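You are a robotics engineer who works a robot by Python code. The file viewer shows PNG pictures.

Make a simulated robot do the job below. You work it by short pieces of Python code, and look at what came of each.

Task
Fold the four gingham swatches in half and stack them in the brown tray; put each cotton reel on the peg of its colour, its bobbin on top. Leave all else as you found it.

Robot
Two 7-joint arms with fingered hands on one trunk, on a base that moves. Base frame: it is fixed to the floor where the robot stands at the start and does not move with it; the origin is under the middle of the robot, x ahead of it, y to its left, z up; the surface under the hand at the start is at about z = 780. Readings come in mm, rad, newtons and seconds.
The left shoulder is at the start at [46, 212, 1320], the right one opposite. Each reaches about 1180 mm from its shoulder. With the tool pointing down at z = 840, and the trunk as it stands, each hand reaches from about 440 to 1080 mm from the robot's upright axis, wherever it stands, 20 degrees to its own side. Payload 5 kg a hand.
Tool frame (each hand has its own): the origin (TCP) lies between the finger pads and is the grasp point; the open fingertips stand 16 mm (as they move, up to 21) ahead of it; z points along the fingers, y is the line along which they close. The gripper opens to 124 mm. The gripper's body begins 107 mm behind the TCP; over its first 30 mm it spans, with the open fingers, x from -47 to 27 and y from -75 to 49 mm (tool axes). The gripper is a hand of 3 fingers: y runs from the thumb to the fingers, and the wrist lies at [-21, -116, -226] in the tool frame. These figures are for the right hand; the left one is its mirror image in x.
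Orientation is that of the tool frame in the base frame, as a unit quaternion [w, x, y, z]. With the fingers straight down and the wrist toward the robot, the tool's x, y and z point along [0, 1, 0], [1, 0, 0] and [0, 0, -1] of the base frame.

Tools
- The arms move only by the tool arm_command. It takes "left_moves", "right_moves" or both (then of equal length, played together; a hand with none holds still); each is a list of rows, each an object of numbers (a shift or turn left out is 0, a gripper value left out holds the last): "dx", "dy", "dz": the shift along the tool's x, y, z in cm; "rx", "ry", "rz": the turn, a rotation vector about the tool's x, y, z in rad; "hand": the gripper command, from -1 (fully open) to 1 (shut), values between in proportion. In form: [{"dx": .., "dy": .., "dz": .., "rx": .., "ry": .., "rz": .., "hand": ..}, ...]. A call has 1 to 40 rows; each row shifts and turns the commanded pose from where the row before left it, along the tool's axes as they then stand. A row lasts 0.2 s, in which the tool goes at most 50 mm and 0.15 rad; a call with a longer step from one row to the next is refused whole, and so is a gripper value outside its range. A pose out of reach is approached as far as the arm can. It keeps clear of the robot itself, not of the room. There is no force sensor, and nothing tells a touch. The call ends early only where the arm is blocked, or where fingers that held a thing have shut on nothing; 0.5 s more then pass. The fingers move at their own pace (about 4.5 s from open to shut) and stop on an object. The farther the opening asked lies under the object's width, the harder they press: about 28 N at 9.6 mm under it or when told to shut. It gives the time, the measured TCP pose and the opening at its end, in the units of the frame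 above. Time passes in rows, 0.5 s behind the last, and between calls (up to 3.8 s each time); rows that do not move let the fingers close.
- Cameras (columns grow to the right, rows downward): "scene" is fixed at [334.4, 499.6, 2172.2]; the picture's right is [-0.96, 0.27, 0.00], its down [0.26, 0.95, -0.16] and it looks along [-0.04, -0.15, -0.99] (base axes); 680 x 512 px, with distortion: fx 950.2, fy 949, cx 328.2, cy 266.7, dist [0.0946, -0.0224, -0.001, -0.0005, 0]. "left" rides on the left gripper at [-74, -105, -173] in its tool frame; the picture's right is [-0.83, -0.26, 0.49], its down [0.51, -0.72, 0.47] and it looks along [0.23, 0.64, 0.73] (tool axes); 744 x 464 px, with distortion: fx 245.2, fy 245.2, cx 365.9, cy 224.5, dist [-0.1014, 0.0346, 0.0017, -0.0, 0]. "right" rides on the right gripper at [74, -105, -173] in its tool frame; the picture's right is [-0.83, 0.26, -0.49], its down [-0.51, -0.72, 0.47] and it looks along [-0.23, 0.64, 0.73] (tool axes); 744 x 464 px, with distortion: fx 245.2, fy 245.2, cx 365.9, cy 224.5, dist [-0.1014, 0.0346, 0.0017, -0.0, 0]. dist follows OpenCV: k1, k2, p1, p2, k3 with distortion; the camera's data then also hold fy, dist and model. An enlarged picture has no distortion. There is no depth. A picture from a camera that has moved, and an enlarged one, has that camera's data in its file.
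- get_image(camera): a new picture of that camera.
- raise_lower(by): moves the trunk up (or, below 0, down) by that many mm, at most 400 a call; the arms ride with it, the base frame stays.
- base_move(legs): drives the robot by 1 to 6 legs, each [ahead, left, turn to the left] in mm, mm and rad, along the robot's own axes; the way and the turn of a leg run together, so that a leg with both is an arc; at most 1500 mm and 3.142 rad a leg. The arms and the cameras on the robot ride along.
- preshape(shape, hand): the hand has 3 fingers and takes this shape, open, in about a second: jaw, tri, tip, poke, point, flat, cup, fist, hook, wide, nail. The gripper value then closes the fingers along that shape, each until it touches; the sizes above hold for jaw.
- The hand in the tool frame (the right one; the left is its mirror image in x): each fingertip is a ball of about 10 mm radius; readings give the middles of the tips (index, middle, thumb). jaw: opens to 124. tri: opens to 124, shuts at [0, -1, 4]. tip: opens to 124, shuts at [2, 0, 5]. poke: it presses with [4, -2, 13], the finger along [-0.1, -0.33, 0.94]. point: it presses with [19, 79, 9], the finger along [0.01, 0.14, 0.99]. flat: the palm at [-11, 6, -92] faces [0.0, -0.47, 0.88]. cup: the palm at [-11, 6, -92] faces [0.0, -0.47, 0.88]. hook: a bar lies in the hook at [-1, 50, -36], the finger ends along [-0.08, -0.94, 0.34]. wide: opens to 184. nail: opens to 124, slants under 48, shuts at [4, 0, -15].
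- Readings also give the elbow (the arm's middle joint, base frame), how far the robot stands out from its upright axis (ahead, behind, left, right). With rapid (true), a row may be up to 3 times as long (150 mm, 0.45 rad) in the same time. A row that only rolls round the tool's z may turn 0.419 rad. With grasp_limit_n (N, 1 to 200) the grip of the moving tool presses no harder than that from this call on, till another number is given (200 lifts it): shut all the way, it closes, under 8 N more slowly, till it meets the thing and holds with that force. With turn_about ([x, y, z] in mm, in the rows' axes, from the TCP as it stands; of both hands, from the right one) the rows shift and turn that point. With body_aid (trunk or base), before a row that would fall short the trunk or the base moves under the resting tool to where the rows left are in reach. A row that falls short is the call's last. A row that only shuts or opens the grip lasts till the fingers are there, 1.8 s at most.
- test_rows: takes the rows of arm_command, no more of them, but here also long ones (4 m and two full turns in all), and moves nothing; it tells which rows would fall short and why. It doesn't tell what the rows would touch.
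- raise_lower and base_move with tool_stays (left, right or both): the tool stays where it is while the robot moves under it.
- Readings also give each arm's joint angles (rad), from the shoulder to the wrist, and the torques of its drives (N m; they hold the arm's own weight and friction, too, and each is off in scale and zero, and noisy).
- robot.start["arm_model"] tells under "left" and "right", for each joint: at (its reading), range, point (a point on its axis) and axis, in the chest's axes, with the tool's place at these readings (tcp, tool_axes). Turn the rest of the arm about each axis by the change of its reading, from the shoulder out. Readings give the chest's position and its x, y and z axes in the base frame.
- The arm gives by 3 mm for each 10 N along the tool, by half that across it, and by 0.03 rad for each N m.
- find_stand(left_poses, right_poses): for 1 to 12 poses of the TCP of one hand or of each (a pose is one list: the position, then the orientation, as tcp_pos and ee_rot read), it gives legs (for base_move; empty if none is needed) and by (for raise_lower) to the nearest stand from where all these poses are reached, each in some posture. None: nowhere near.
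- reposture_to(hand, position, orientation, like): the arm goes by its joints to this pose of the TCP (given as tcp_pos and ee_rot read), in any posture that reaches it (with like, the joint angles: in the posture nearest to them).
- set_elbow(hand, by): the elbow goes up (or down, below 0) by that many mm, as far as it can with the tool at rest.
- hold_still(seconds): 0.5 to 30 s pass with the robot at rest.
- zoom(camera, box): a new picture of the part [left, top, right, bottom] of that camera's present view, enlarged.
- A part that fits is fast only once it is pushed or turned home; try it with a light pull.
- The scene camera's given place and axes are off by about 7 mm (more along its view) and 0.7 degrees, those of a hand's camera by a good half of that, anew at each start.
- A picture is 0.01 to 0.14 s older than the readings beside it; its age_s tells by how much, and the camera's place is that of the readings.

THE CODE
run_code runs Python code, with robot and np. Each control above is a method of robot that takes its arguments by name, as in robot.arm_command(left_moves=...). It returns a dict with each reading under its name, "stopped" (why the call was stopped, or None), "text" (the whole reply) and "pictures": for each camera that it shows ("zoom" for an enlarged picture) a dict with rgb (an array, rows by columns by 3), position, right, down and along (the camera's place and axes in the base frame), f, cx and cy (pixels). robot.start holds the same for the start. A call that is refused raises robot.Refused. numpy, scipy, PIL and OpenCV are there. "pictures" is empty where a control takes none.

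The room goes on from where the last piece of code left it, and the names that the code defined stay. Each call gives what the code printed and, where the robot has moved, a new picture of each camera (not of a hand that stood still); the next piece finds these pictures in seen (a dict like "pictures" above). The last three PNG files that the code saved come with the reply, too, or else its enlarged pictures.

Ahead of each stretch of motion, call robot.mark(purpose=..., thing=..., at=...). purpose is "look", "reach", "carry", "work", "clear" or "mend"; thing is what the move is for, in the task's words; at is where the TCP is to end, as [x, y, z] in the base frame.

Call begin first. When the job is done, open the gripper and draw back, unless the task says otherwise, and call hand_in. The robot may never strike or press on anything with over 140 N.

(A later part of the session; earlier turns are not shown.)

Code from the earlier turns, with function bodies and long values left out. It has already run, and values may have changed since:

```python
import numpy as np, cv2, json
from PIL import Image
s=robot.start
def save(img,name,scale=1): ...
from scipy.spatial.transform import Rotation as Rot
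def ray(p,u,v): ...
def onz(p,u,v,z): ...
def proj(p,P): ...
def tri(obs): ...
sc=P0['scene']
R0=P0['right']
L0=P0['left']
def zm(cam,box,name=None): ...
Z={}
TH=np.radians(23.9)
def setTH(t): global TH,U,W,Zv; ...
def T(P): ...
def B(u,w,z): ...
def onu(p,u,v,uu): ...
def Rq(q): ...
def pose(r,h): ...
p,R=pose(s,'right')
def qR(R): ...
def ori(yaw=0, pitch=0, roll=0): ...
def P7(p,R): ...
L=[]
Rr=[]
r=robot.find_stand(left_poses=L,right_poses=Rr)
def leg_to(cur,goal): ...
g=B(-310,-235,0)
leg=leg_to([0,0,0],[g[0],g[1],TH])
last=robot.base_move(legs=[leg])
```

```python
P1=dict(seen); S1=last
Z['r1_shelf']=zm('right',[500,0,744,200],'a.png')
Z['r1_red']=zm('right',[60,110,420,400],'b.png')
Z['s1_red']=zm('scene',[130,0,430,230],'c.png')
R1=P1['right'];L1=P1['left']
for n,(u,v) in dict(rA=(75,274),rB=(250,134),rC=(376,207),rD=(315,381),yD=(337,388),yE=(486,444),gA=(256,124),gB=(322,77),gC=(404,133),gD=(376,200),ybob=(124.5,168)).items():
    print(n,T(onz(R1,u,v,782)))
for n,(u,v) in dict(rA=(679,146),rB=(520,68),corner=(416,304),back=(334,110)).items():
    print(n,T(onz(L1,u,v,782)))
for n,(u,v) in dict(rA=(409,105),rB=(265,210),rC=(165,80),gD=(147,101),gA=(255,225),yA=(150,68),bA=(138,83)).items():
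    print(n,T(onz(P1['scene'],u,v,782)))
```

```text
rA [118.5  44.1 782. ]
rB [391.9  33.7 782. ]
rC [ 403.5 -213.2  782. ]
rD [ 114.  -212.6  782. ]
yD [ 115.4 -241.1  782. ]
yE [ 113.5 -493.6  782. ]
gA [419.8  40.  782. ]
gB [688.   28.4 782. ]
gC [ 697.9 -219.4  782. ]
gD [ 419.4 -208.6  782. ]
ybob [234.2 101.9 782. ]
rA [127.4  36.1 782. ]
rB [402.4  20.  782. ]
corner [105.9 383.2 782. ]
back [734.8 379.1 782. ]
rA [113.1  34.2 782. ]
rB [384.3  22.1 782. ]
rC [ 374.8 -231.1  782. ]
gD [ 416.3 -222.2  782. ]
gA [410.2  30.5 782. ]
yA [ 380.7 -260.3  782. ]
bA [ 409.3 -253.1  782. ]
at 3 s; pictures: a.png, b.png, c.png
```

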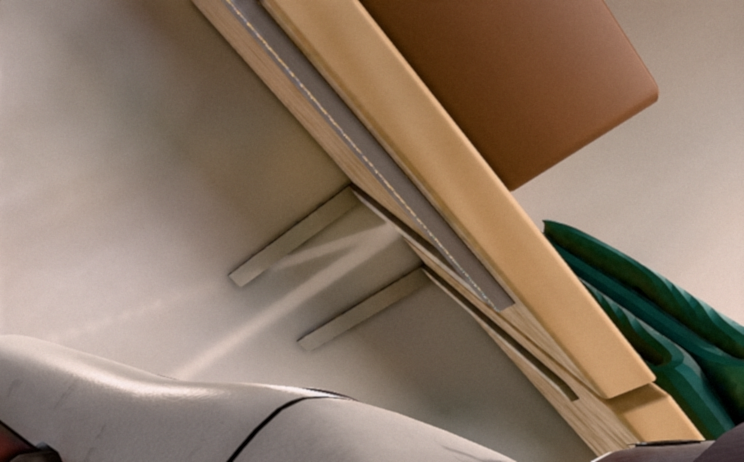

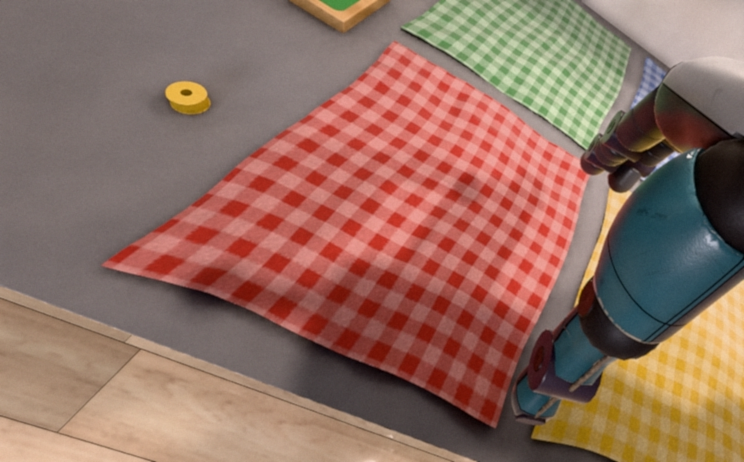

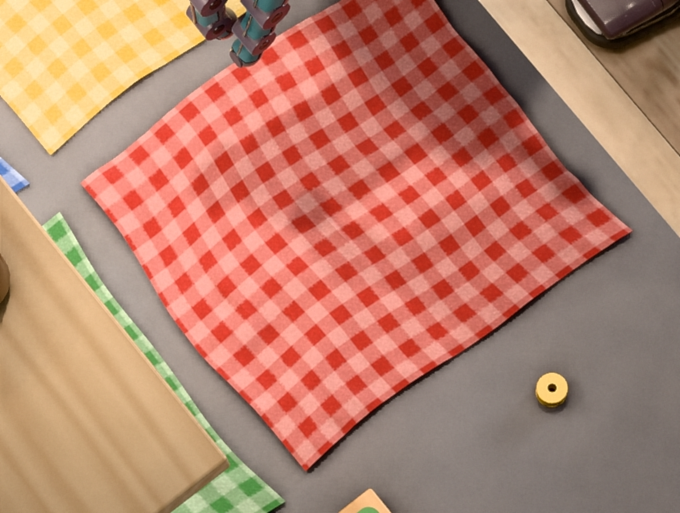

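```python
p=Z['r1_shelf']
for n,uv,uu in [('shelf front top',(360,0),450),('shelf front top end',(655,378),450),('shelf front bot',(262,0),450),('shelf front bot end',(606,398),450),('tray bottom corner',(515,190),475),('tray top corner',(659,97),470),('tray top',(606,0),470),('junction',(192,0),730),('junction',(352,183),730),('strip',(500,308),498),('strip',(515,302),478)]:
    print(n,T(onu(p,*uv,uu)))
print(T(R1['position']))
def zoom_at(cam,pic,X,half):
    u,v=proj(pic,X)[0]; H,Wd=pic['rgb'].shape[:2]
    hx=half; hy=half*H/Wd
    b=[max(0,u-hx),max(0,v-hy),min(Wd,u+hx),min(H,v+hy)]
    return zm(cam,b)
Z['s_a']=zm('scene',[135,265,270,366]); Z['s_b']=zm('scene',[150,340,325,440]); 
Z['l1_a']=zm('left',[345,30,515,175],'a.png')
Z['r1_a']=zm('right',[20,0,320,187],'b.png')
Z['s_tray']=zm('scene',[60,60,170,170],'c.png')
```

```text
shelf front top [ 450.  -243.3 1144.8]
shelf front top end [ 450.  -526.6 1143.5]
shelf front bot [ 450.  -211.7 1125.3]
shelf front bot end [ 450.  -527.3 1126.5]
tray bottom corner [ 475.  -387.1 1149.4]
tray top corner [ 470.  -382.  1192.3]
tray top [ 470.  -326.2 1194.1]
junction [ 730.  -249.5 1125.8]
junction [ 730.  -470.5 1124.1]
strip [ 498.  -473.1 1122.7]
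strip [ 478.  -456.5 1126.7]
[  88.6 -108.3 1091.2]
at 3 s; pictures: a.png, b.png, c.png
```

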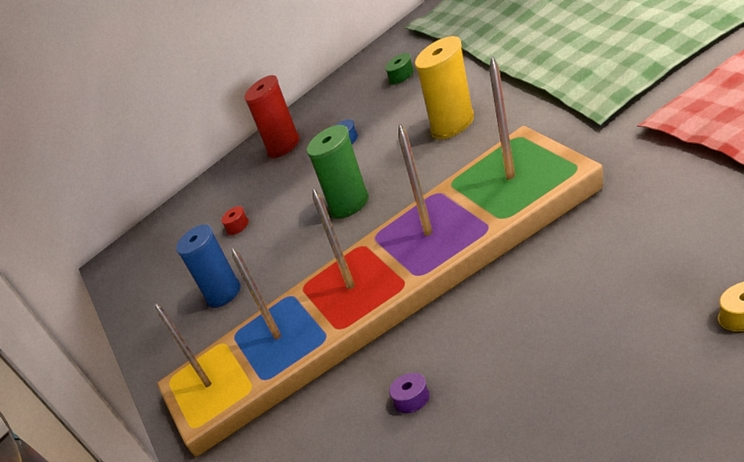

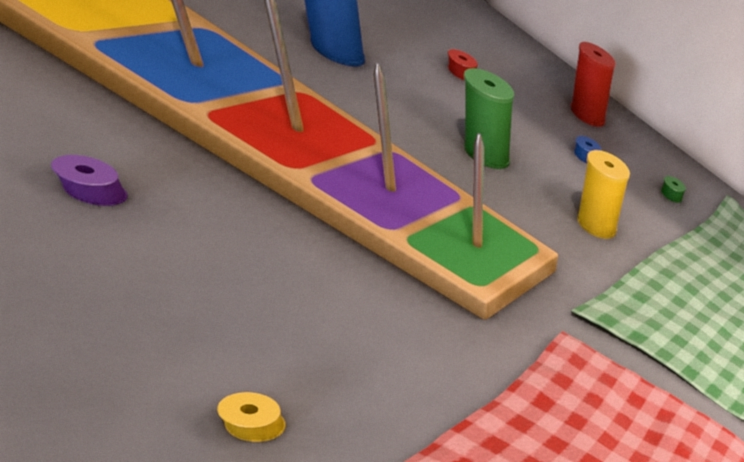

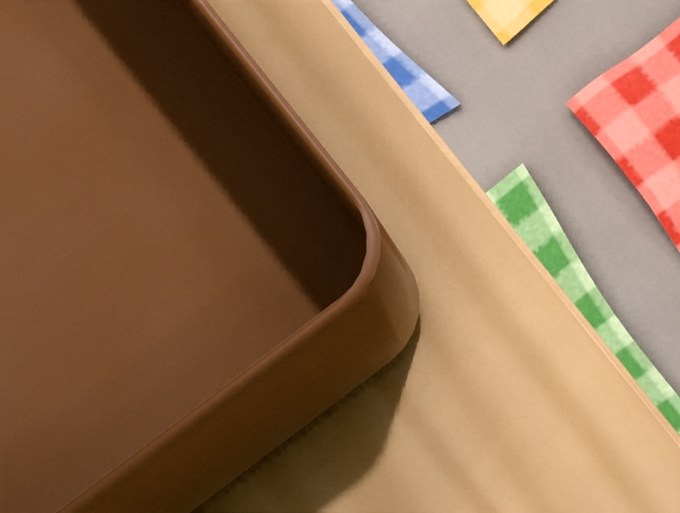

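```python
from PIL import ImageDraw
px_scene=dict(reel_y=(211.3,287),reel_g=(253.2,333.5),reel_b=(302.5,397.3),reel_r=(171.7,396.7),reel_p=(514.3,249.5),
 bob_g=(148.7,329.7),bob_b=(195.7,352),bob_r=(245,408),bob_p=(396,276),bob_y=(374.7,174.7),
 peg_g=(284.5,244),peg_p=(309.5,275),peg_r=(334.5,307),peg_b=(360,339),peg_y=(386.5,371))
X0={k:onz(sc,*v,{'ree':832,'bob':792,'peg':868}[k[:3]]) for k,v in px_scene.items()}
def montage(ims,name,cols=5,w=272,labels=None):
    ims=[Image.fromarray(np.asarray(i).astype(np.uint8)) for i in ims]
    h=int(ims[0].height*w/ims[0].width); rows=(len(ims)+cols-1)//cols
    M=Image.new('RGB',(cols*w,rows*h))
    for i,im in enumerate(ims):
        t=im.resize((w,h),Image.LANCZOS)
        if labels: ImageDraw.Draw(t).text((3,3),labels[i],fill=(255,255,255))
        M.paste(t,((i%cols)*w,(i//cols)*h))
    M.save(name)
ZS={k:zoom_at('scene',sc,X,24) for k,X in X0.items()}
montage([z['rgb'] for z in ZS.values()],'a.png',labels=list(ZS))
off=10*U+8*W
ZL1={k:zoom_at('left',L1,X+12*U,22) for k,X in X0.items()}
montage([z['rgb'] for z in ZL1.values()],'b.png',labels=list(ZL1))
ZR1={k:zoom_at('right',R1,X+off,22) for k,X in X0.items() if 10<proj(R1,X+off)[0,1]<450 and 10<proj(R1,X+off)[0,0]<700 and k!='reel_p'}
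montage([z['rgb'] for z in ZR1.values()],'c.png',labels=list(ZR1))
print(ZS['reel_y']['f'],ZL1['reel_y']['f'])
```

```text
13184.1 2135.0
at 3 s; pictures: a.png, b.png, c.png
```

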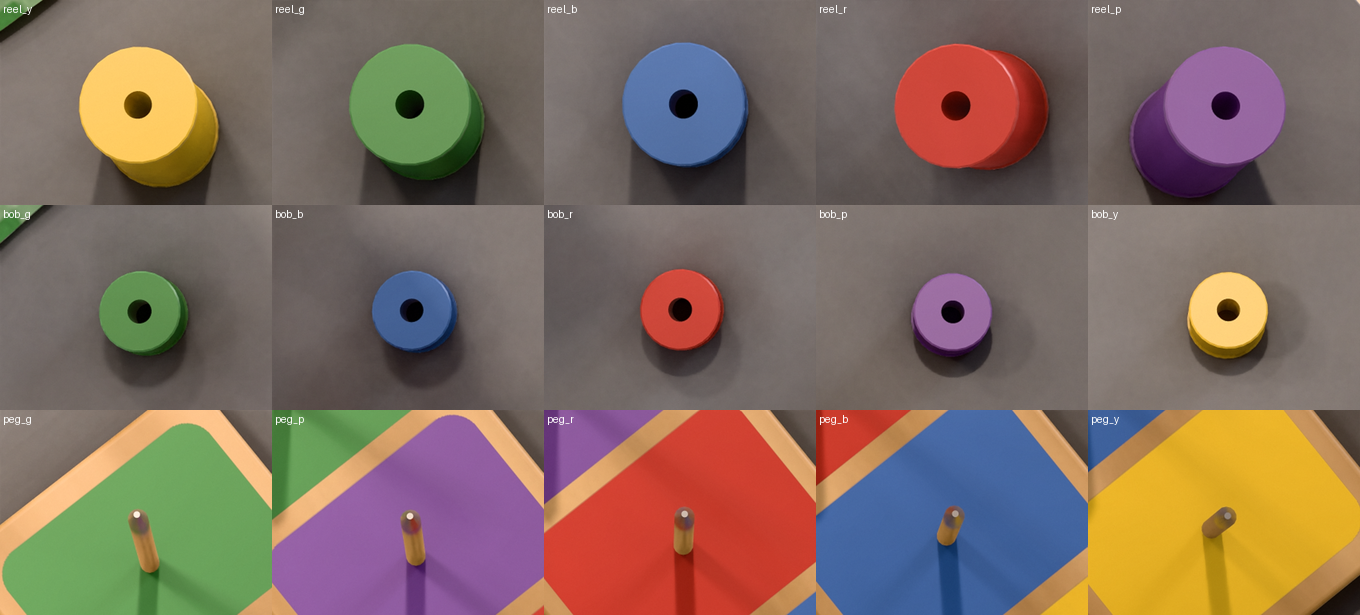

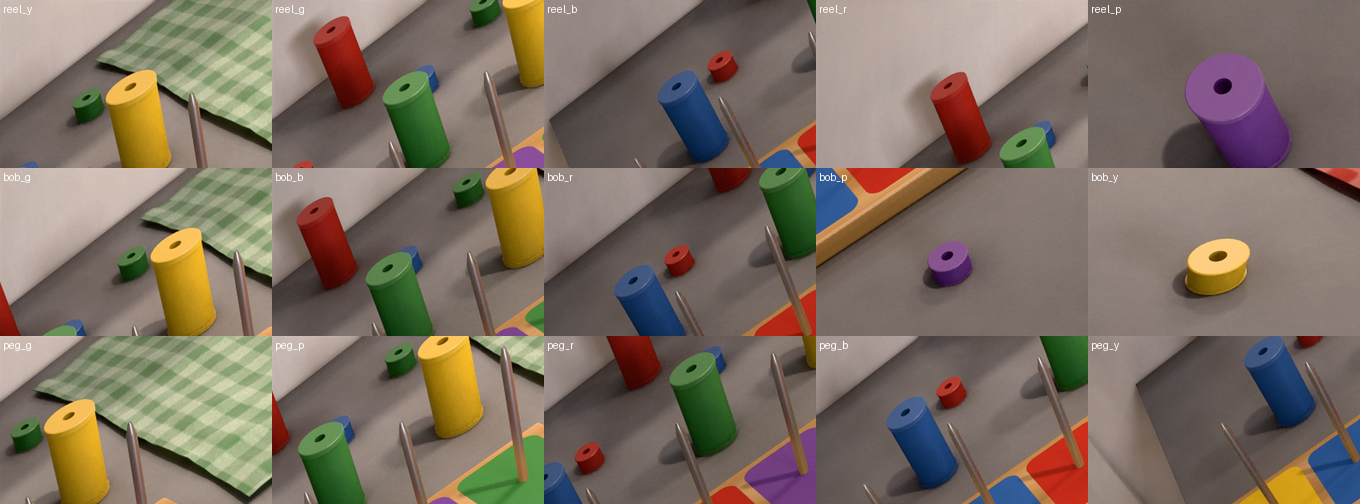

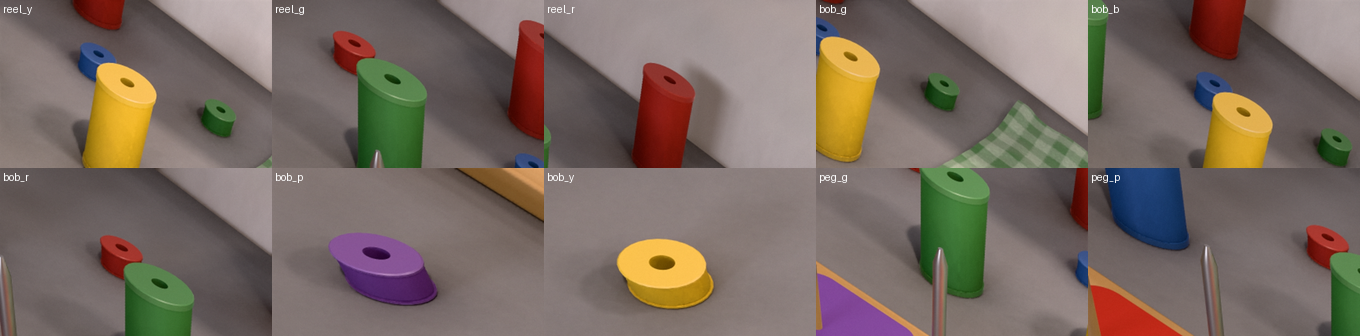

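```python
def from_montage(ZZ,pts,cols=5,w=272):
    out={}
    keys=list(ZZ)
    for k,(x,y) in pts.items():
        i=keys.index(k); p=ZZ[k]; H,Wd=p['rgb'].shape[:2]
        p0=ZZ[keys[0]]['rgb']; h=int(p0.shape[0]*w/p0.shape[1])
        out[k]=(p,(x-(i%cols)*w)*Wd/w,(y-(i//cols)*h)*H/h)
    return out
oS=from_montage(ZS,dict(reel_y=(138,104.5),reel_g=(409.7,104),reel_b=(683.3,104),reel_r=(956,105.5),reel_p=(1225.5,105.5),bob_g=(139.5,311),bob_b=(411.7,310.3),bob_r=(680.3,309.5),bob_p=(952.7,312),bob_y=(1228.3,309.7),peg_g=(136.8,514.5),peg_p=(410,516),peg_r=(684.5,514),peg_b=(955.3,513.7),peg_y=(1227.5,516)))
oL1=from_montage(ZL1,dict(reel_y=(131,87),reel_g=(406,87.5),reel_b=(677.5,87),reel_r=(949,86),reel_p=(1222.5,86),bob_g=(132,256),bob_r=(677.5,255),bob_p=(947.5,256),bob_y=(1217.5,256.5),peg_g=(130.5,422.5),peg_p=(402.5,422.5),peg_r=(678,423.5),peg_b=(950,423.5),peg_y=(1223.5,423.5)))
oR1=from_montage(ZR1,dict(reel_y=(127,82.5),reel_g=(392.5,79.5),reel_r=(670,80),bob_g=(943,85),bob_b=(1215,84),bob_r=(122,248),bob_p=(376.5,253.5),bob_y=(662,263),peg_g=(940.5,248),peg_p=(1206.5,245)))
oR0={k:(R0,*v) for k,v in dict(reel_y=(47,230.5),bob_g=(140,166.5),bob_b=(29,171)).items()}
oL0={k:(L0,*v) for k,v in dict(reel_y=(668,112),bob_g=(552.5,118),bob_b=(550,157.5),reel_r=(491.7,142.5),reel_g=(620,179.5),reel_b=(551.3,266.3),bob_r=(507.7,219.5)).items()}
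oL0['peg_y']=(Z['l_peg'],644,386)
# cloth corners
oS['c_rA']=(Z['s1_red'],632,232); oS['c_rB']=(Z['s1_red'],308,472); oS['c_gA']=(Z['s1_red'],284,504); oS['c_gD']=(Z['s_tray'],523,163); oS['c_rC']=(Z['s_tray'],567,103); oS['c_yA']=(Z['s_tray'],505,44)
oR1['c_rA']=(Z['r1_red'],103,265); oR1['c_rB']=(Z['r1_red'],392,42); oR1['c_gA']=(Z['r1_red'],401,28); oR1['c_gD']=(Z['r1_red'],587,150)
oL1['c_rB']=(Z['l1_a'],640,125); oL1['c_gA']=(Z['l1_a'],600,124); oL1['c_rA']=(L1,679,146)
oR0['c_gA']=(R0,78,386); oR0['c_rC']=(R0,366,386); oR0['c_yA']=(R0,385,378)
from scipy.optimize import least_squares
def adj(p,dp,dr,base=None):
    q=dict(p); A=np.stack([p['right'],p['down'],p['along']],1)
    pos=np.array(p['position'])+A@dp; A2=A@Rot.from_rotvec(dr).as_matrix()
    if base is not None:
        c,b=base; Rz=Rot.from_rotvec([0,0,b[2]]).as_matrix()
        pos=Rz@(pos-c)+c+np.array([b[0],b[1],0]); A2=Rz@A2
    q['position']=pos; q['right'],q['down'],q['along']=A2.T
    return q
def bundle(views,zprior={},sig_pose=(1.5,0.003)):
    # views: list of (camname, baseidx, obsdict); baseidx 0 = reference stand
    names=sorted({k for _,_,o in views for k in o if sum(k in o2 for _,_,o2 in views)>1})
    Xi=np.array([tri([o[k] for _,_,o in views if k in o])[0] for k in names])
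    nb=max(b for _,b,_ in views); nv=len(views); cams=['scene','left','right']
    def unpack(x):
        C={c:(x[6*i:6*i+3],x[6*i+3:6*i+6]) for i,c in enumerate(cams)}
        Bs=x[18:18+3*nb].reshape(nb,3); V=x[18+3*nb:18+3*nb+6*nv].reshape(nv,6)
        return C,Bs,V,x[18+3*nb+6*nv:].reshape(-1,3)
    def res(x):
        C,Bs,V,X=unpack(x); r=[]
        for c in cams:
            sp,sr=(5,0.008) if c=='scene' else (2.5,0.0045)
            r+=list(C[c][0]/sp)+list(C[c][1]/sr)
        for b in Bs: r+=[b[0]/5,b[1]/5,b[2]/0.008]
        for i,(c,b,o) in enumerate(views):
            r+=list(V[i,:3]/(sig_pose[0] if c!='scene' else 0.01))+list(V[i,3:]/(sig_pose[1] if c!='scene' else 1e-5))
            for k,(p,u,v) in o.items():
                if k not in names: continue
                q=adj(p,C[c][0]+V[i,:3],C[c][1]+V[i,3:],None if b==0 or c=='scene' else (np.zeros(3),Bs[b-1]))
                oo,rr=ray(p,u,v); A=np.stack([p['right'],p['down'],p['along']],1); rc=A.T@rr
                d=np.stack([q['right'],q['down'],q['along']],0)@(X[names.index(k)]-q['position']); d/=np.linalg.norm(d)
                sg=(0.0004 if c=='scene' else (0.003 if 'dist' in p else 0.001))*(3 if k.startswith('c_') else 1)
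                r+=list(np.cross(d,rc)/sg)
        for k,(z,sg) in zprior.items():
            if k in names: r.append((X[names.index(k),2]-z)/sg)
        for grp in ('bob','peg'):
            idx=[i for i,k in enumerate(names) if k.startswith(grp+'_')]
            if idx: zz=X[idx,2]; r+=list((zz-zz.mean())/0.3)
        return np.array(r)
    x0=np.concatenate([np.zeros(18+3*nb+6*nv),Xi.ravel()])
    sol=least_squares(res,x0,x_scale='jac')
    C,Bs,V,X=unpack(sol.x)
    return dict(C=C,Bs=Bs,V=V,X=dict(zip(names,X)),cost=sol.cost,n=len(sol.fun))
views=[('scene',0,oS),('left',0,oL1),('right',0,oR1),('left',1,oL0),('right',1,oR0)]
BA=bundle(views,zprior={'c_rA':(783,4),'c_gA':(783,4),'c_rC':(783,4)})
print(BA['cost'],BA['n'])
for c,(a,b) in BA['C'].items(): print(c,a,np.degrees(b).round(2).tolist())
print(BA['Bs'].round(4).tolist())
for k,X in BA['X'].items(): print(k,T(X))
def cor(p,c): return adj(p,*BA['C'][c])
```

```text
10.572848360227034 262
scene [-0.8 -0.5  2.8] [-0.38, -0.09, -0.27]
left [-1.2  1.9 -2.6] [-0.23, 0.09, 0.05]
right [ 0.7 -0.9  3. ] [-0.07, 0.32, 0.13]
[[1.8524, 0.4419, -0.0003]]
bob_b [602.2 130.6 792. ]
bob_g [634.6  62.5 791.9]
bob_p [307.  228.6 791.9]
bob_r [596.5 238.3 791.9]
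bob_y [233.6  90.6 791.9]
c_gA [419.2  37.1 783.5]
c_gD [ 411.8 -210.9  786.4]
c_rA [121.3  40.  783.7]
c_rB [392.9  30.9 785.3]
c_rC [ 387.9 -222.3  783.3]
c_yA [ 392.7 -245.9  794.2]
peg_b [411.1 269.3 869.1]
peg_g [409.7 100.4 869.2]
peg_p [410.  156.7 869.2]
peg_r [410.5 213.  869.1]
peg_y [411.7 325.6 869.1]
reel_b [522.8 280.  833.1]
reel_g [520.5 166.6 832.9]
reel_p [158.2 307.7 832.7]
reel_r [662.7 164.2 833.1]
reel_y [525.6  77.7 833.1]
at 3 s; pictures: none, as the robot has not moved
```

```python
def topview(p,u0,u1,w0,w1,z,sc_=2.0,grid=50,marks=()):
    # picture: up = +u, left = +w
    us=np.arange(u1,u0,-1/sc_); ws=np.arange(w1,w0,-1/sc_)
    WW,UU=np.meshgrid(ws,us)
    Pp=UU[...,None]*U+WW[...,None]*W+z*Zv
    flat=Pp.reshape(-1,3); px=proj(p,flat)
    d=(flat-p['position']); dz=d@np.array(p['along']); bad=(dz<=0)|(np.linalg.norm(d,axis=1)>2.6*dz)
    px[bad]=-10
    px=px.reshape(len(us),len(ws),2).astype(np.float32)
    im=cv2.remap(np.ascontiguousarray(p['rgb']).astype(np.uint8),px[...,0],px[...,1],cv2.INTER_CUBIC)
    im=np.ascontiguousarray(im)
    if grid:
        ov=im.copy()
        for u in range(int(np.ceil(u0/grid)*grid),int(u1),grid):
            y=int(round((u1-u)*sc_)); cv2.line(ov,(0,y),(im.shape[1],y),(255,255,255),1); cv2.putText(im,str(u),(2,y-2),0,0.4,(0,255,255),1);cv2.putText(ov,str(u),(2,y-2),0,0.4,(0,255,255),1)
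        for w in range(int(np.ceil(w0/grid)*grid),int(w1),grid):
            x=int(round((w1-w)*sc_)); cv2.line(ov,(x,0),(x,im.shape[0]),(255,255,255),1); cv2.putText(im,str(w),(x+2,10),0,0.4,(0,255,255),1);cv2.putText(ov,str(w),(x+2,10),0,0.4,(0,255,255),1)
        im=cv2.addWeighted(im,0.65,ov,0.35,0)
    for (u,w) in marks: cv2.drawMarker(im,(int(round((w1-w)*sc_)),int(round((u1-u)*sc_))),(0,0,255),cv2.MARKER_CROSS,12,1)
    return im
save(np.hstack([topview(cor(Z['r1_red'],'right'),90,430,-260,70,783),topview(cor(Z['s1_red'],'scene'),90,430,-260,70,783)]),'a.png')
save(topview(cor(R1,'right'),80,730,-560,70,783,1.4),'b.png')
save(topview(cor(R0,'right'),80,730,-560,70,783,1.4),'c.png')
```

```text
at 3 s; pictures: a.png, b.png, c.png
```

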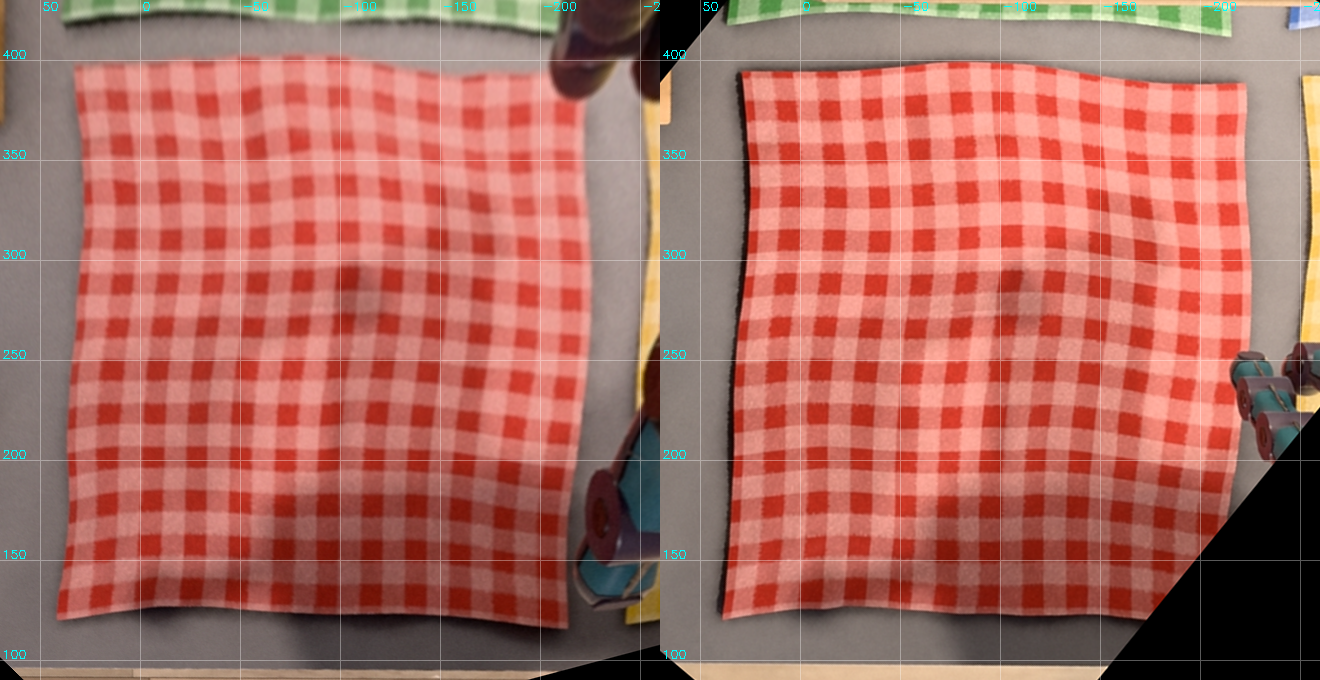

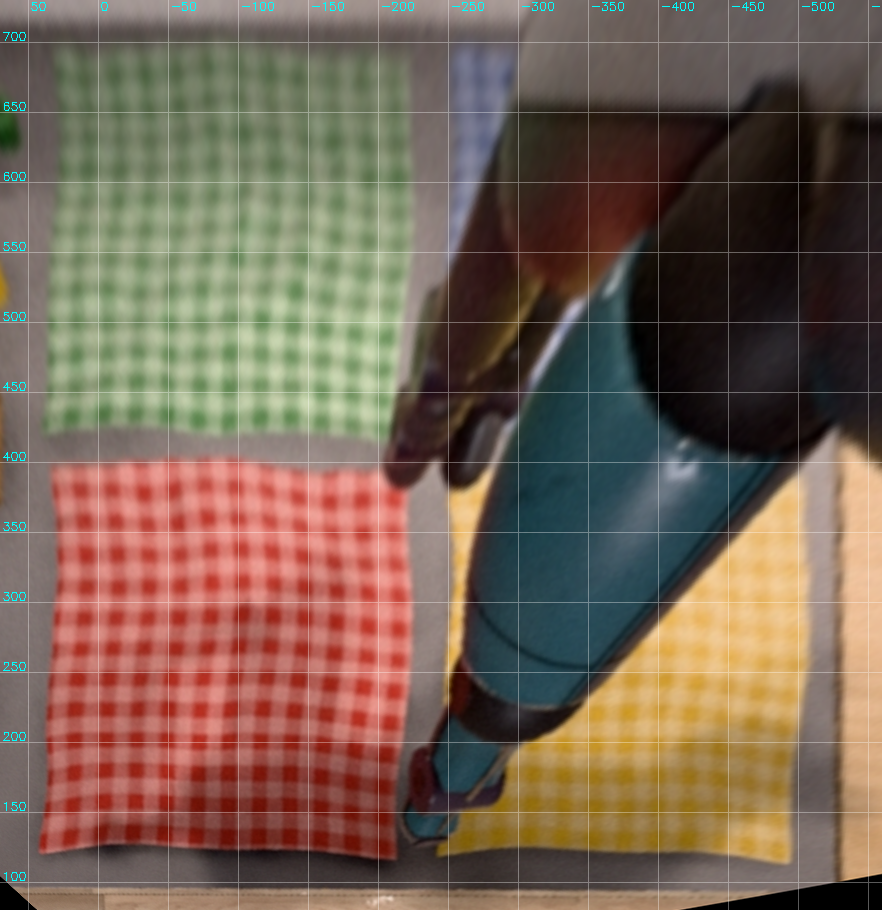

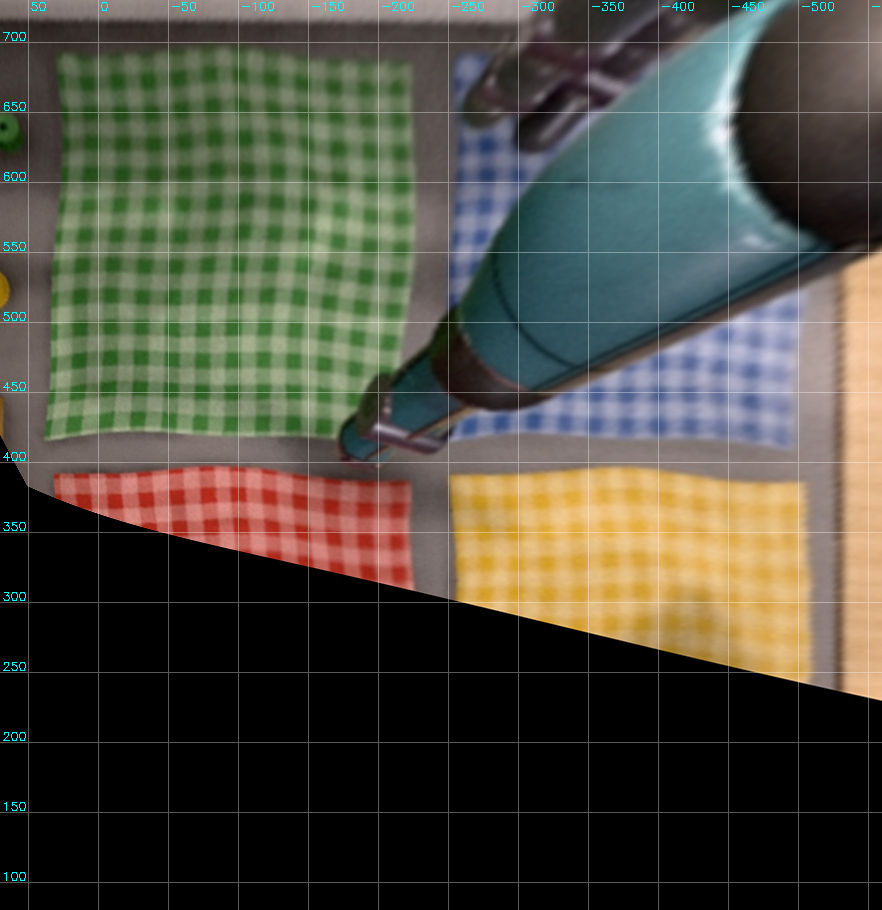

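```python
cmd={}; grip={'left':-1.0,'right':-1.0}
def sync(r,hands=('left','right')):
    for h in hands: cmd[h]=pose(r,h)
sync(last)
def hv(op): return float(np.clip(1-op/62.0,-1,1))
def plan(wps,blend=0.4,start=None,grip0=None):
    # wps: list of dict(left=(p,R), right=(p,R), gl=, gr=, v=mm/s, w=rad/s, t=min seconds)
    st=dict(start or cmd); g0=dict(grip0 or grip)
    hands=[h for h in ('left','right') if any(h in w or 'g'+h[0] in w for w in wps)]
    dt=0.02; cur={h:st[h] for h in hands}; g={h:g0[h] for h in hands}
    seq={h:[np.concatenate([st[h][0],Rot.from_matrix(st[h][1]).as_quat(),[g[h]]])] for h in hands}
    for w in wps:
        Tm=w.get('t',0.0); nxt={h:w.get(h,cur[h]) for h in hands}
        for h in hands:
            Tm=max(Tm,np.linalg.norm(nxt[h][0]-cur[h][0])/w.get('v',220),Rot.from_matrix(cur[h][1].T@nxt[h][1]).magnitude()/w.get('w',0.65))
        n=max(1,int(np.ceil(Tm/dt)))
        for h in hands:
            rv=Rot.from_matrix(cur[h][1].T@nxt[h][1]).as_rotvec(); g1=w.get('g'+h[0],g[h])
            for i in range(1,n+1):
                a=i/n; q=Rot.from_matrix(cur[h][1]@Rot.from_rotvec(rv*a).as_matrix()).as_quat()
                if q@seq[h][-1][3:7]<0: q=-q
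                seq[h].append(np.concatenate([cur[h][0]+(nxt[h][0]-cur[h][0])*a,q,[g[h]+(g1-g[h])*a if w.get('ramp') else g1]]))
            g[h]=g1
        cur=nxt
    k=max(1,int(round(blend/dt))); out={}; poses={}
    for h in hands:
        A=np.array(seq[h]); Ap=np.vstack([np.repeat(A[:1],k-1,0),A,np.repeat(A[-1:],k-1,0)])
        Sm=np.array([np.convolve(Ap[:,j],np.ones(k)/k,'valid') for j in range(7)]).T
        G=np.concatenate([np.repeat(A[:1,7],(k-1)//2),A[:,7],np.repeat(A[-1:,7],k-1-(k-1)//2)])
        N=len(Sm)-1; nr=max(1,int(np.ceil(N/10-1e-6))); idx=[int(round(N*(i+1)/nr)) for i in range(nr)]
        p0,Rp=st[h]; rows=[]; ps=[]
        for i in idx:
            p1=Sm[i,:3]; R1_=Rot.from_quat(Sm[i,3:7]).as_matrix()
            d=Rp.T@(p1-p0)/10; rv=Rot.from_matrix(Rp.T@R1_).as_rotvec()
            rows.append(dict(dx=float(d[0]),dy=float(d[1]),dz=float(d[2]),rx=float(rv[0]),ry=float(rv[1]),rz=float(rv[2]),hand=float(np.clip(G[i],-1,1))))
            p0,Rp=p1,R1_; ps.append((p1,R1_))
        out[h+'_moves']=rows; poses[h]=ps
    return out,poses,g
def show(r,hands=('left','right')):
    print('t',r['clock'],'stopped',r['stopped'])
    for h in hands:
        p,R=pose(r,h); e=Rot.from_matrix(R@cmd[h][1].T).as_rotvec()
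        print(h,'tcp',T(p),'err',T(p-cmd[h][0]),'rot',np.degrees(T(e)),'open',r[h+'_opening'],'tips',r[h+'_fingertips'],'\n    elbow',T(np.array(r[h+'_elbow'])),'q',r[h+'_joint angles'],'tq',r[h+'_joint torques'])
log=[]
def go(wps,blend=0.4,quiet=False,**kw):
    global last
    out,poses,g=plan(wps,blend)
    n=len(next(iter(out.values())))
    for i in range(0,n,40):
        last=robot.arm_command(**{k:v[i:i+40] for k,v in out.items()},**kw); log.append({k:v for k,v in last.items() if k!='pictures'})
        if last['stopped']: break
    for h in poses: cmd[h]=poses[h][-1]; grip[h]=g[h]
    if last['stopped']:
        print('STOPPED',last['text']); sync(last,list(poses))
    if not quiet: print('rows',n); show(last,list(poses))
    return last
def test(wps,blend=0.4):
    out,poses,g=plan(wps,blend); n=len(next(iter(out.values()))); print('rows',n)
    print(robot.test_rows(**out)['text'])
def test_coarse(wps):
    # one long row for each waypoint
    out={}
    for h in ('left','right'):
        if not any(h in w for w in wps): continue
        p0,Rp=cmd[h]; rows=[]
        for w in wps:
            p1,R1_=w.get(h,(p0,Rp)); d=Rp.T@(p1-p0)/10; rv=Rot.from_matrix(Rp.T@R1_).as_rotvec()
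            rows.append(dict(dx=float(d[0]),dy=float(d[1]),dz=float(d[2]),rx=float(rv[0]),ry=float(rv[1]),rz=float(rv[2]))); p0,Rp=p1,R1_
        out[h+'_moves']=rows
    print(robot.test_rows(**out)['text'])
def both(u,w,z,pitch=0,half=100,yaw=0,**kw):
    return dict(left=(B(u,w+half,z),ori(-yaw,pitch)),right=(B(u,w-half,z),ori(yaw,pitch)),**kw)
test_coarse([both(257,-92,850),both(257,-92,798),both(270,-110,950),both(330,-222,1250,25),both(380,-222,1360,35),both(650,-222,1340,35),both(650,-222,1270,35),both(530,-222,1170,35),both(480,-222,1280,35),both(330,-300,1250,25),both(255,-375,900),both(255,-375,798)])
```

```text
every row is in reach
left fingertips at the last pose, as now bent (base frame): [[413.0, -128.0, 796.0], [402.0, -106.0, 795.0], [278.0, -178.0, 797.0]]
right fingertips at the last pose, as now bent (base frame): [[486.0, -295.0, 794.0], [497.0, -317.0, 793.0], [359.0, -361.0, 796.0]]
at 3 s; pictures: scene
```

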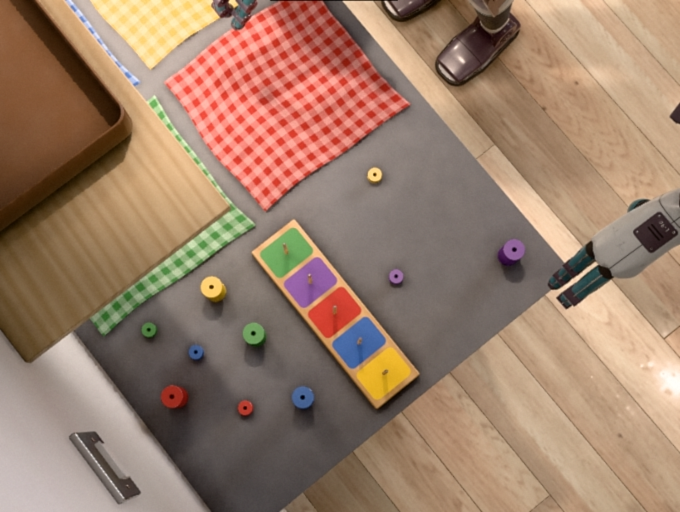

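```python
def mk(purpose,thing,p): robot.mark(purpose=purpose,thing=thing,at=[float(x) for x in p])
mk('reach','red gingham swatch',B(257,-192,800))
OP=56
go([dict(left=(B(240,60,905),ori()),right=(B(245,-192,890),ori()),gl=hv(OP),gr=hv(OP)),
    both(257,-92,860),both(257,-92,816,v=110)],blend=0.5)
```

```text
rows 15
t 6.6 stopped None
left tcp [256.9   7.3 817.6] err [-0.1 -0.7  1.6] rot [ 0.  -0.3  0.2] open 55.7 tips [[-8.9, 38.2, 4.6], [14.8, 36.8, 4.6], [-0.1, -38.6, 3.9]] 
    elbow [-229.4  237.5  914. ] q [0.319, 0.579, -0.269, 2.175, 0.26, -1.372, 0.538] tq [15.22, 14.65, 7.88, 17.08, -0.31, 1.41, 0.24]
right tcp [ 256.4 -192.2  816.3] err [-0.6 -0.2  0.3] rot [ 0.1 -0.1 -0.2] open 55.7 tips [[8.0, 37.4, 5.0], [-15.0, 37.8, 4.8], [0.0, -39.0, 3.2]] 
    elbow [ 111.5 -649.7 1113.1] q [1.407, 0.52, -1.696, 2.042, 0.37, -1.478, 1.651] tq [30.8, 1.28, 19.47, 8.19, -1.05, -0.38, 0.57]
at 7 s; pictures: scene, right, left
```

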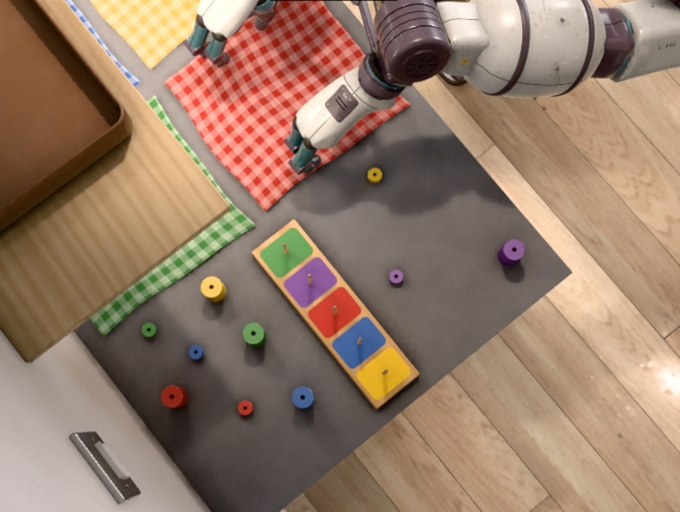

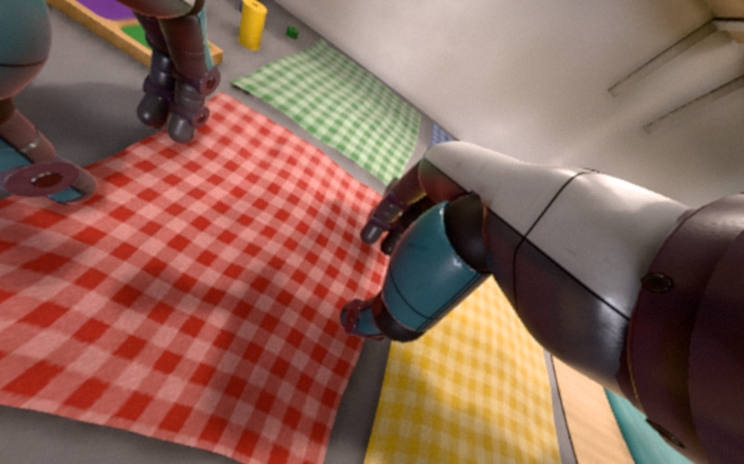

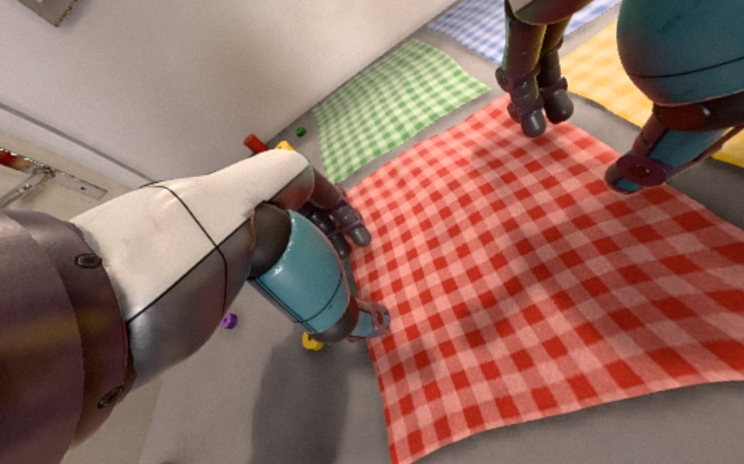

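```python
go([both(257,-92,795,v=40)],blend=0.2)
Z['t1']=zm('right',[110,60,260,160],'a.png'); Z['t2']=zm('left',[480,80,700,220],'b.png')
```

```text
rows 4
t 7.8 stopped None
left tcp [256.5   7.3 797.4] err [-0.5 -0.7  2.4] rot [-0.  -0.4  0.2] open 55.9 tips [[-8.9, 38.2, 4.6], [14.8, 36.8, 4.6], [-0.1, -38.6, 3.9]] 
    elbow [-237.9  233.6  912.1] q [0.3, 0.571, -0.278, 2.143, 0.239, -1.323, 0.536] tq [14.64, 13.58, 7.64, 15.75, -0.21, 0.97, 0.19]
right tcp [ 255.9 -192.8  795.3] err [-1.1 -0.8  0.3] rot [ 0.1 -0.2 -0.2] open 55.9 tips [[8.0, 37.4, 5.0], [-15.0, 37.8, 4.8], [0.0, -39.0, 3.2]] 
    elbow [ 107.8 -647.2 1106. ] q [1.389, 0.515, -1.719, 2.011, 0.344, -1.45, 1.663] tq [30.96, 1.58, 20.48, 7.07, -0.88, -0.33, 0.51]
at 8 s; pictures: scene, right, left, a.png, b.png
```

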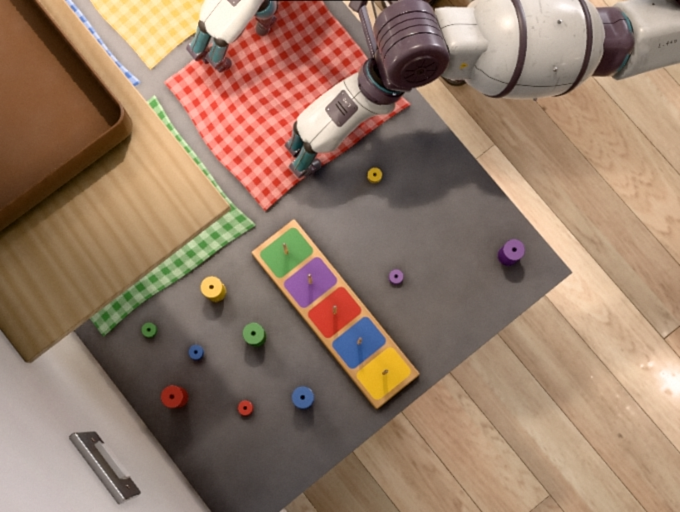

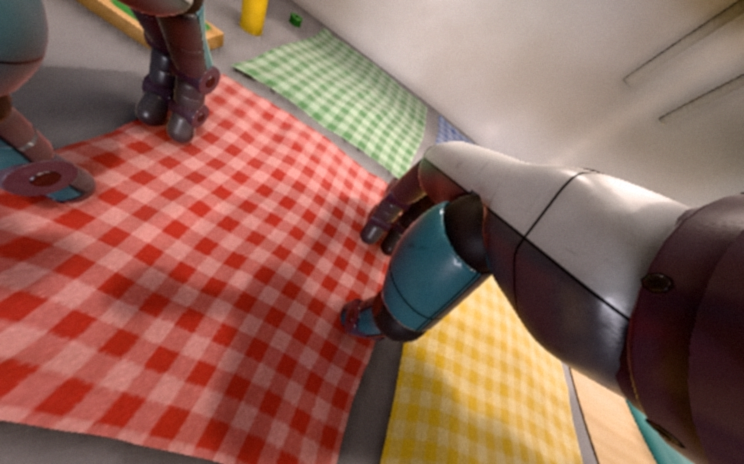

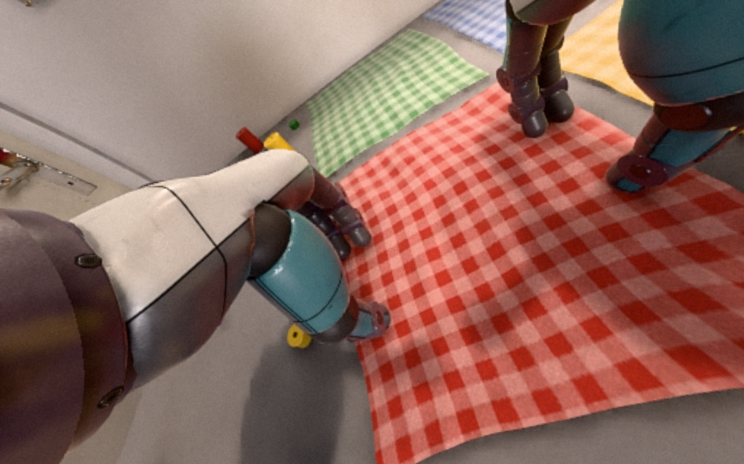

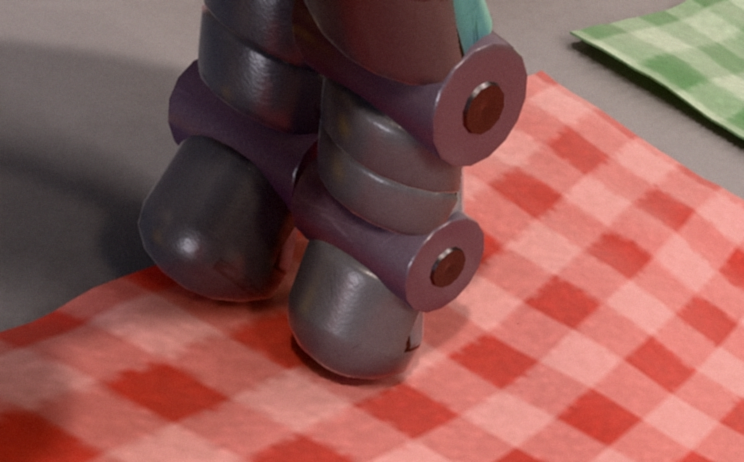

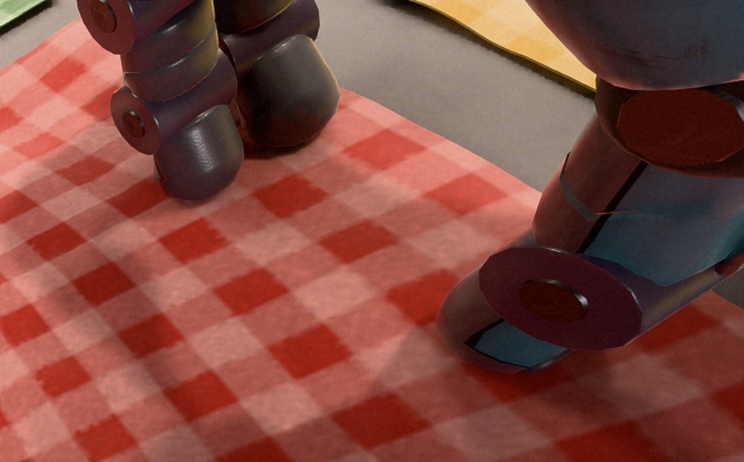

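```python
go([dict(left=(B(257,8,793.5),ori()),right=(B(257,-192,792),ori()),v=30)],blend=0.1)
```

```text
rows 1
t 8.3 stopped None
left tcp [256.4   7.2 797.2] err [-0.6 -0.8  3.7] rot [-0.  -0.6  0.2] open 55.9 tips [[-8.9, 38.2, 4.6], [14.8, 36.8, 4.6], [-0.2, -38.7, 3.7]] 
    elbow [-238.7  234.   912.1] q [0.297, 0.571, -0.276, 2.143, 0.237, -1.319, 0.536] tq [12.58, 13.38, 6.94, 14.75, -0.1, 0.81, 0.06]
right tcp [ 256.7 -192.2  794.3] err [-0.3 -0.2  2.3] rot [ 0.1 -0.1 -0.2] open 56.0 tips [[8.0, 37.4, 5.0], [-15.0, 37.8, 4.8], [0.0, -39.0, 3.2]] 
    elbow [ 107.8 -647.2 1106. ] q [1.386, 0.513, -1.717, 2.007, 0.344, -1.447, 1.662] tq [27.97, 1.12, 17.13, 6.2, -0.56, -0.29, 0.36]
at 8 s; pictures: scene
```

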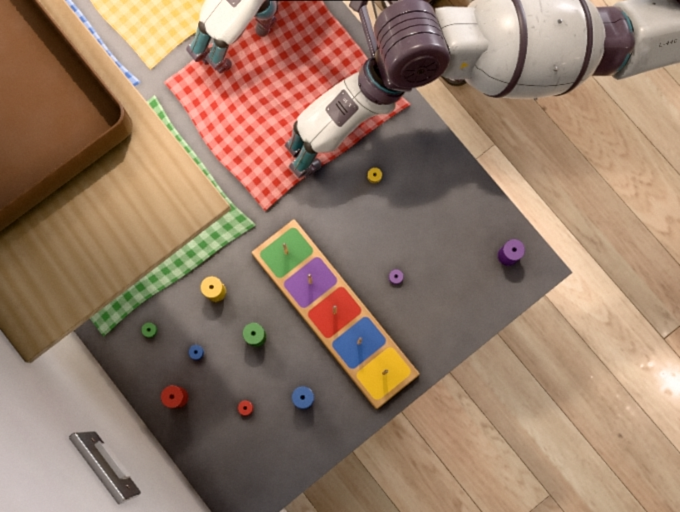

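```python
mk('work','red gingham swatch',cmd['right'][0])
go([dict(gl=1.0,gr=1.0,t=2.4,ramp=True),dict(t=0.4)],blend=0.02)
Z['t1']=zm('right',[0,60,420,400],'a.png'); Z['t2']=zm('left',[330,60,744,400],'b.png'); zm('scene',[130,0,430,230],'c.png');
```

```text
rows 14
t 13.0 stopped None
left tcp [256.    6.7 795.9] err [-1.  -1.3  2.4] rot [-0.  -0.4  0.1] open 3.0 tips [[-8.4, 9.4, 3.1], [14.8, 6.6, 1.8], [0.5, -1.5, 0.0]] 
    elbow [-237.8  233.5  912.1] q [0.298, 0.571, -0.278, 2.142, 0.239, -1.321, 0.536] tq [14.16, 14.17, 8.33, 15.49, -0.32, 0.8, -0.03]
right tcp [ 256.2 -192.3  793.6] err [-0.8 -0.3  1.6] rot [ 0.2 -0.3 -0.2] open 7.0 tips [[8.4, 12.9, 4.3], [-16.1, 9.7, 2.8], [0.9, -7.5, 1.1]] 
    elbow [ 107.3 -646.7 1104.9] q [1.386, 0.513, -1.719, 2.009, 0.339, -1.447, 1.665] tq [28.43, 2.01, 19.09, 7.13, -0.57, -0.31, 0.38]
at 13 s; pictures: scene, right, left, a.png, b.png, c.png
```

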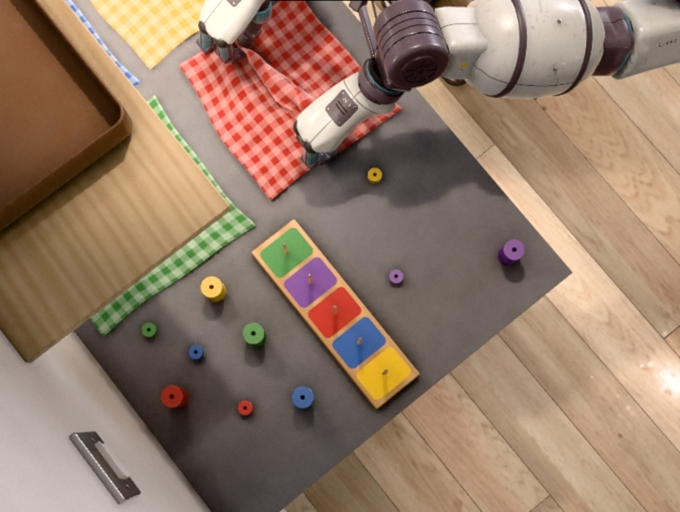

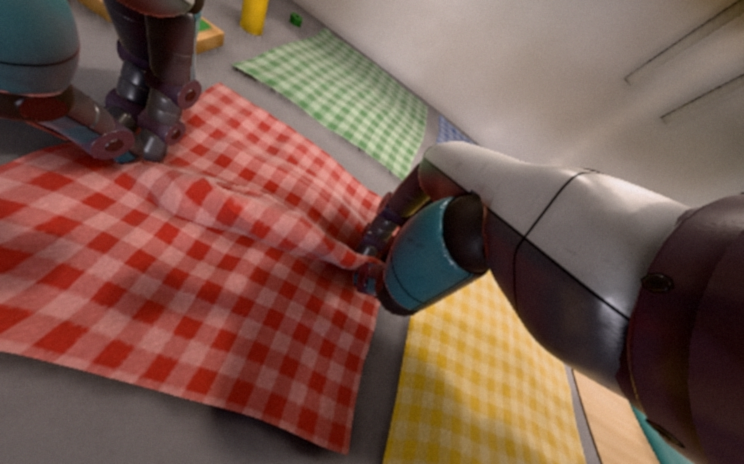

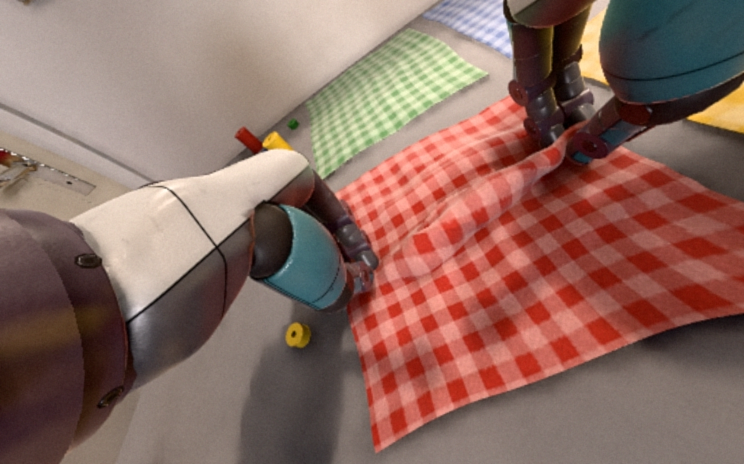

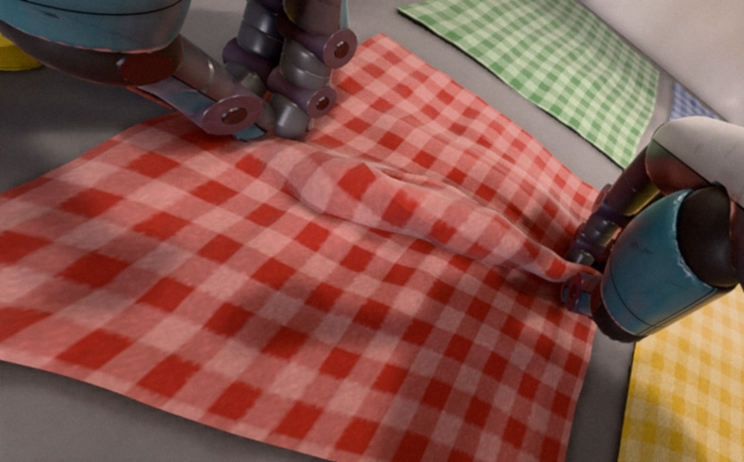

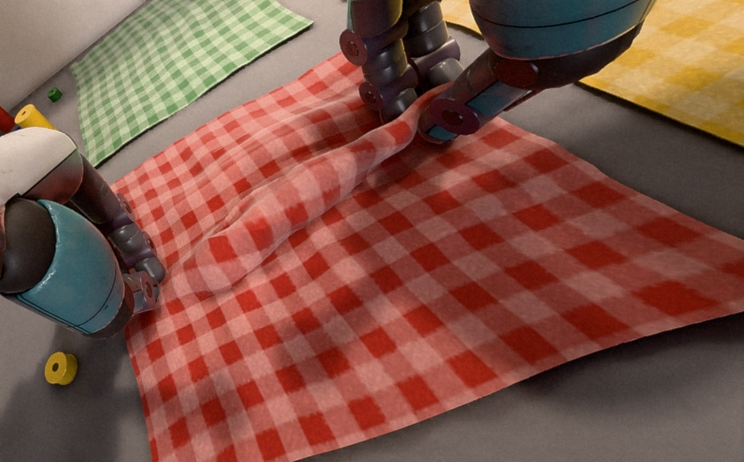

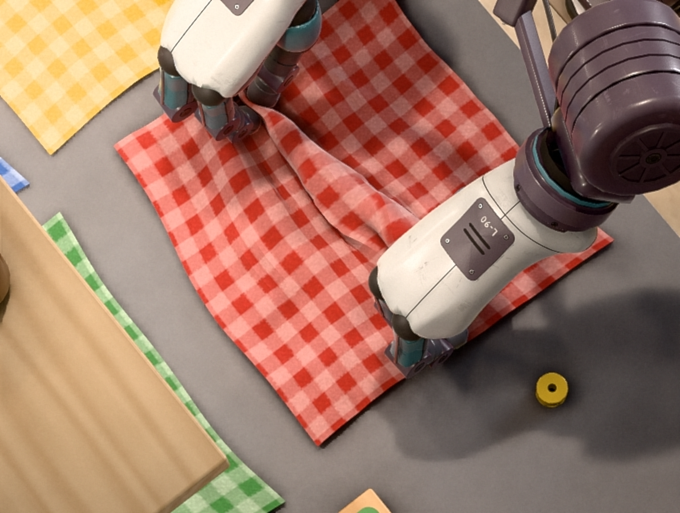

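```python
zm('right',[70,110,200,195],'a.png'); zm('left',[320,230,430,330],'b.png'); zm('left',[510,90,640,180],'c.png');
```

```text
at 13 s; pictures: a.png, b.png, c.png
```

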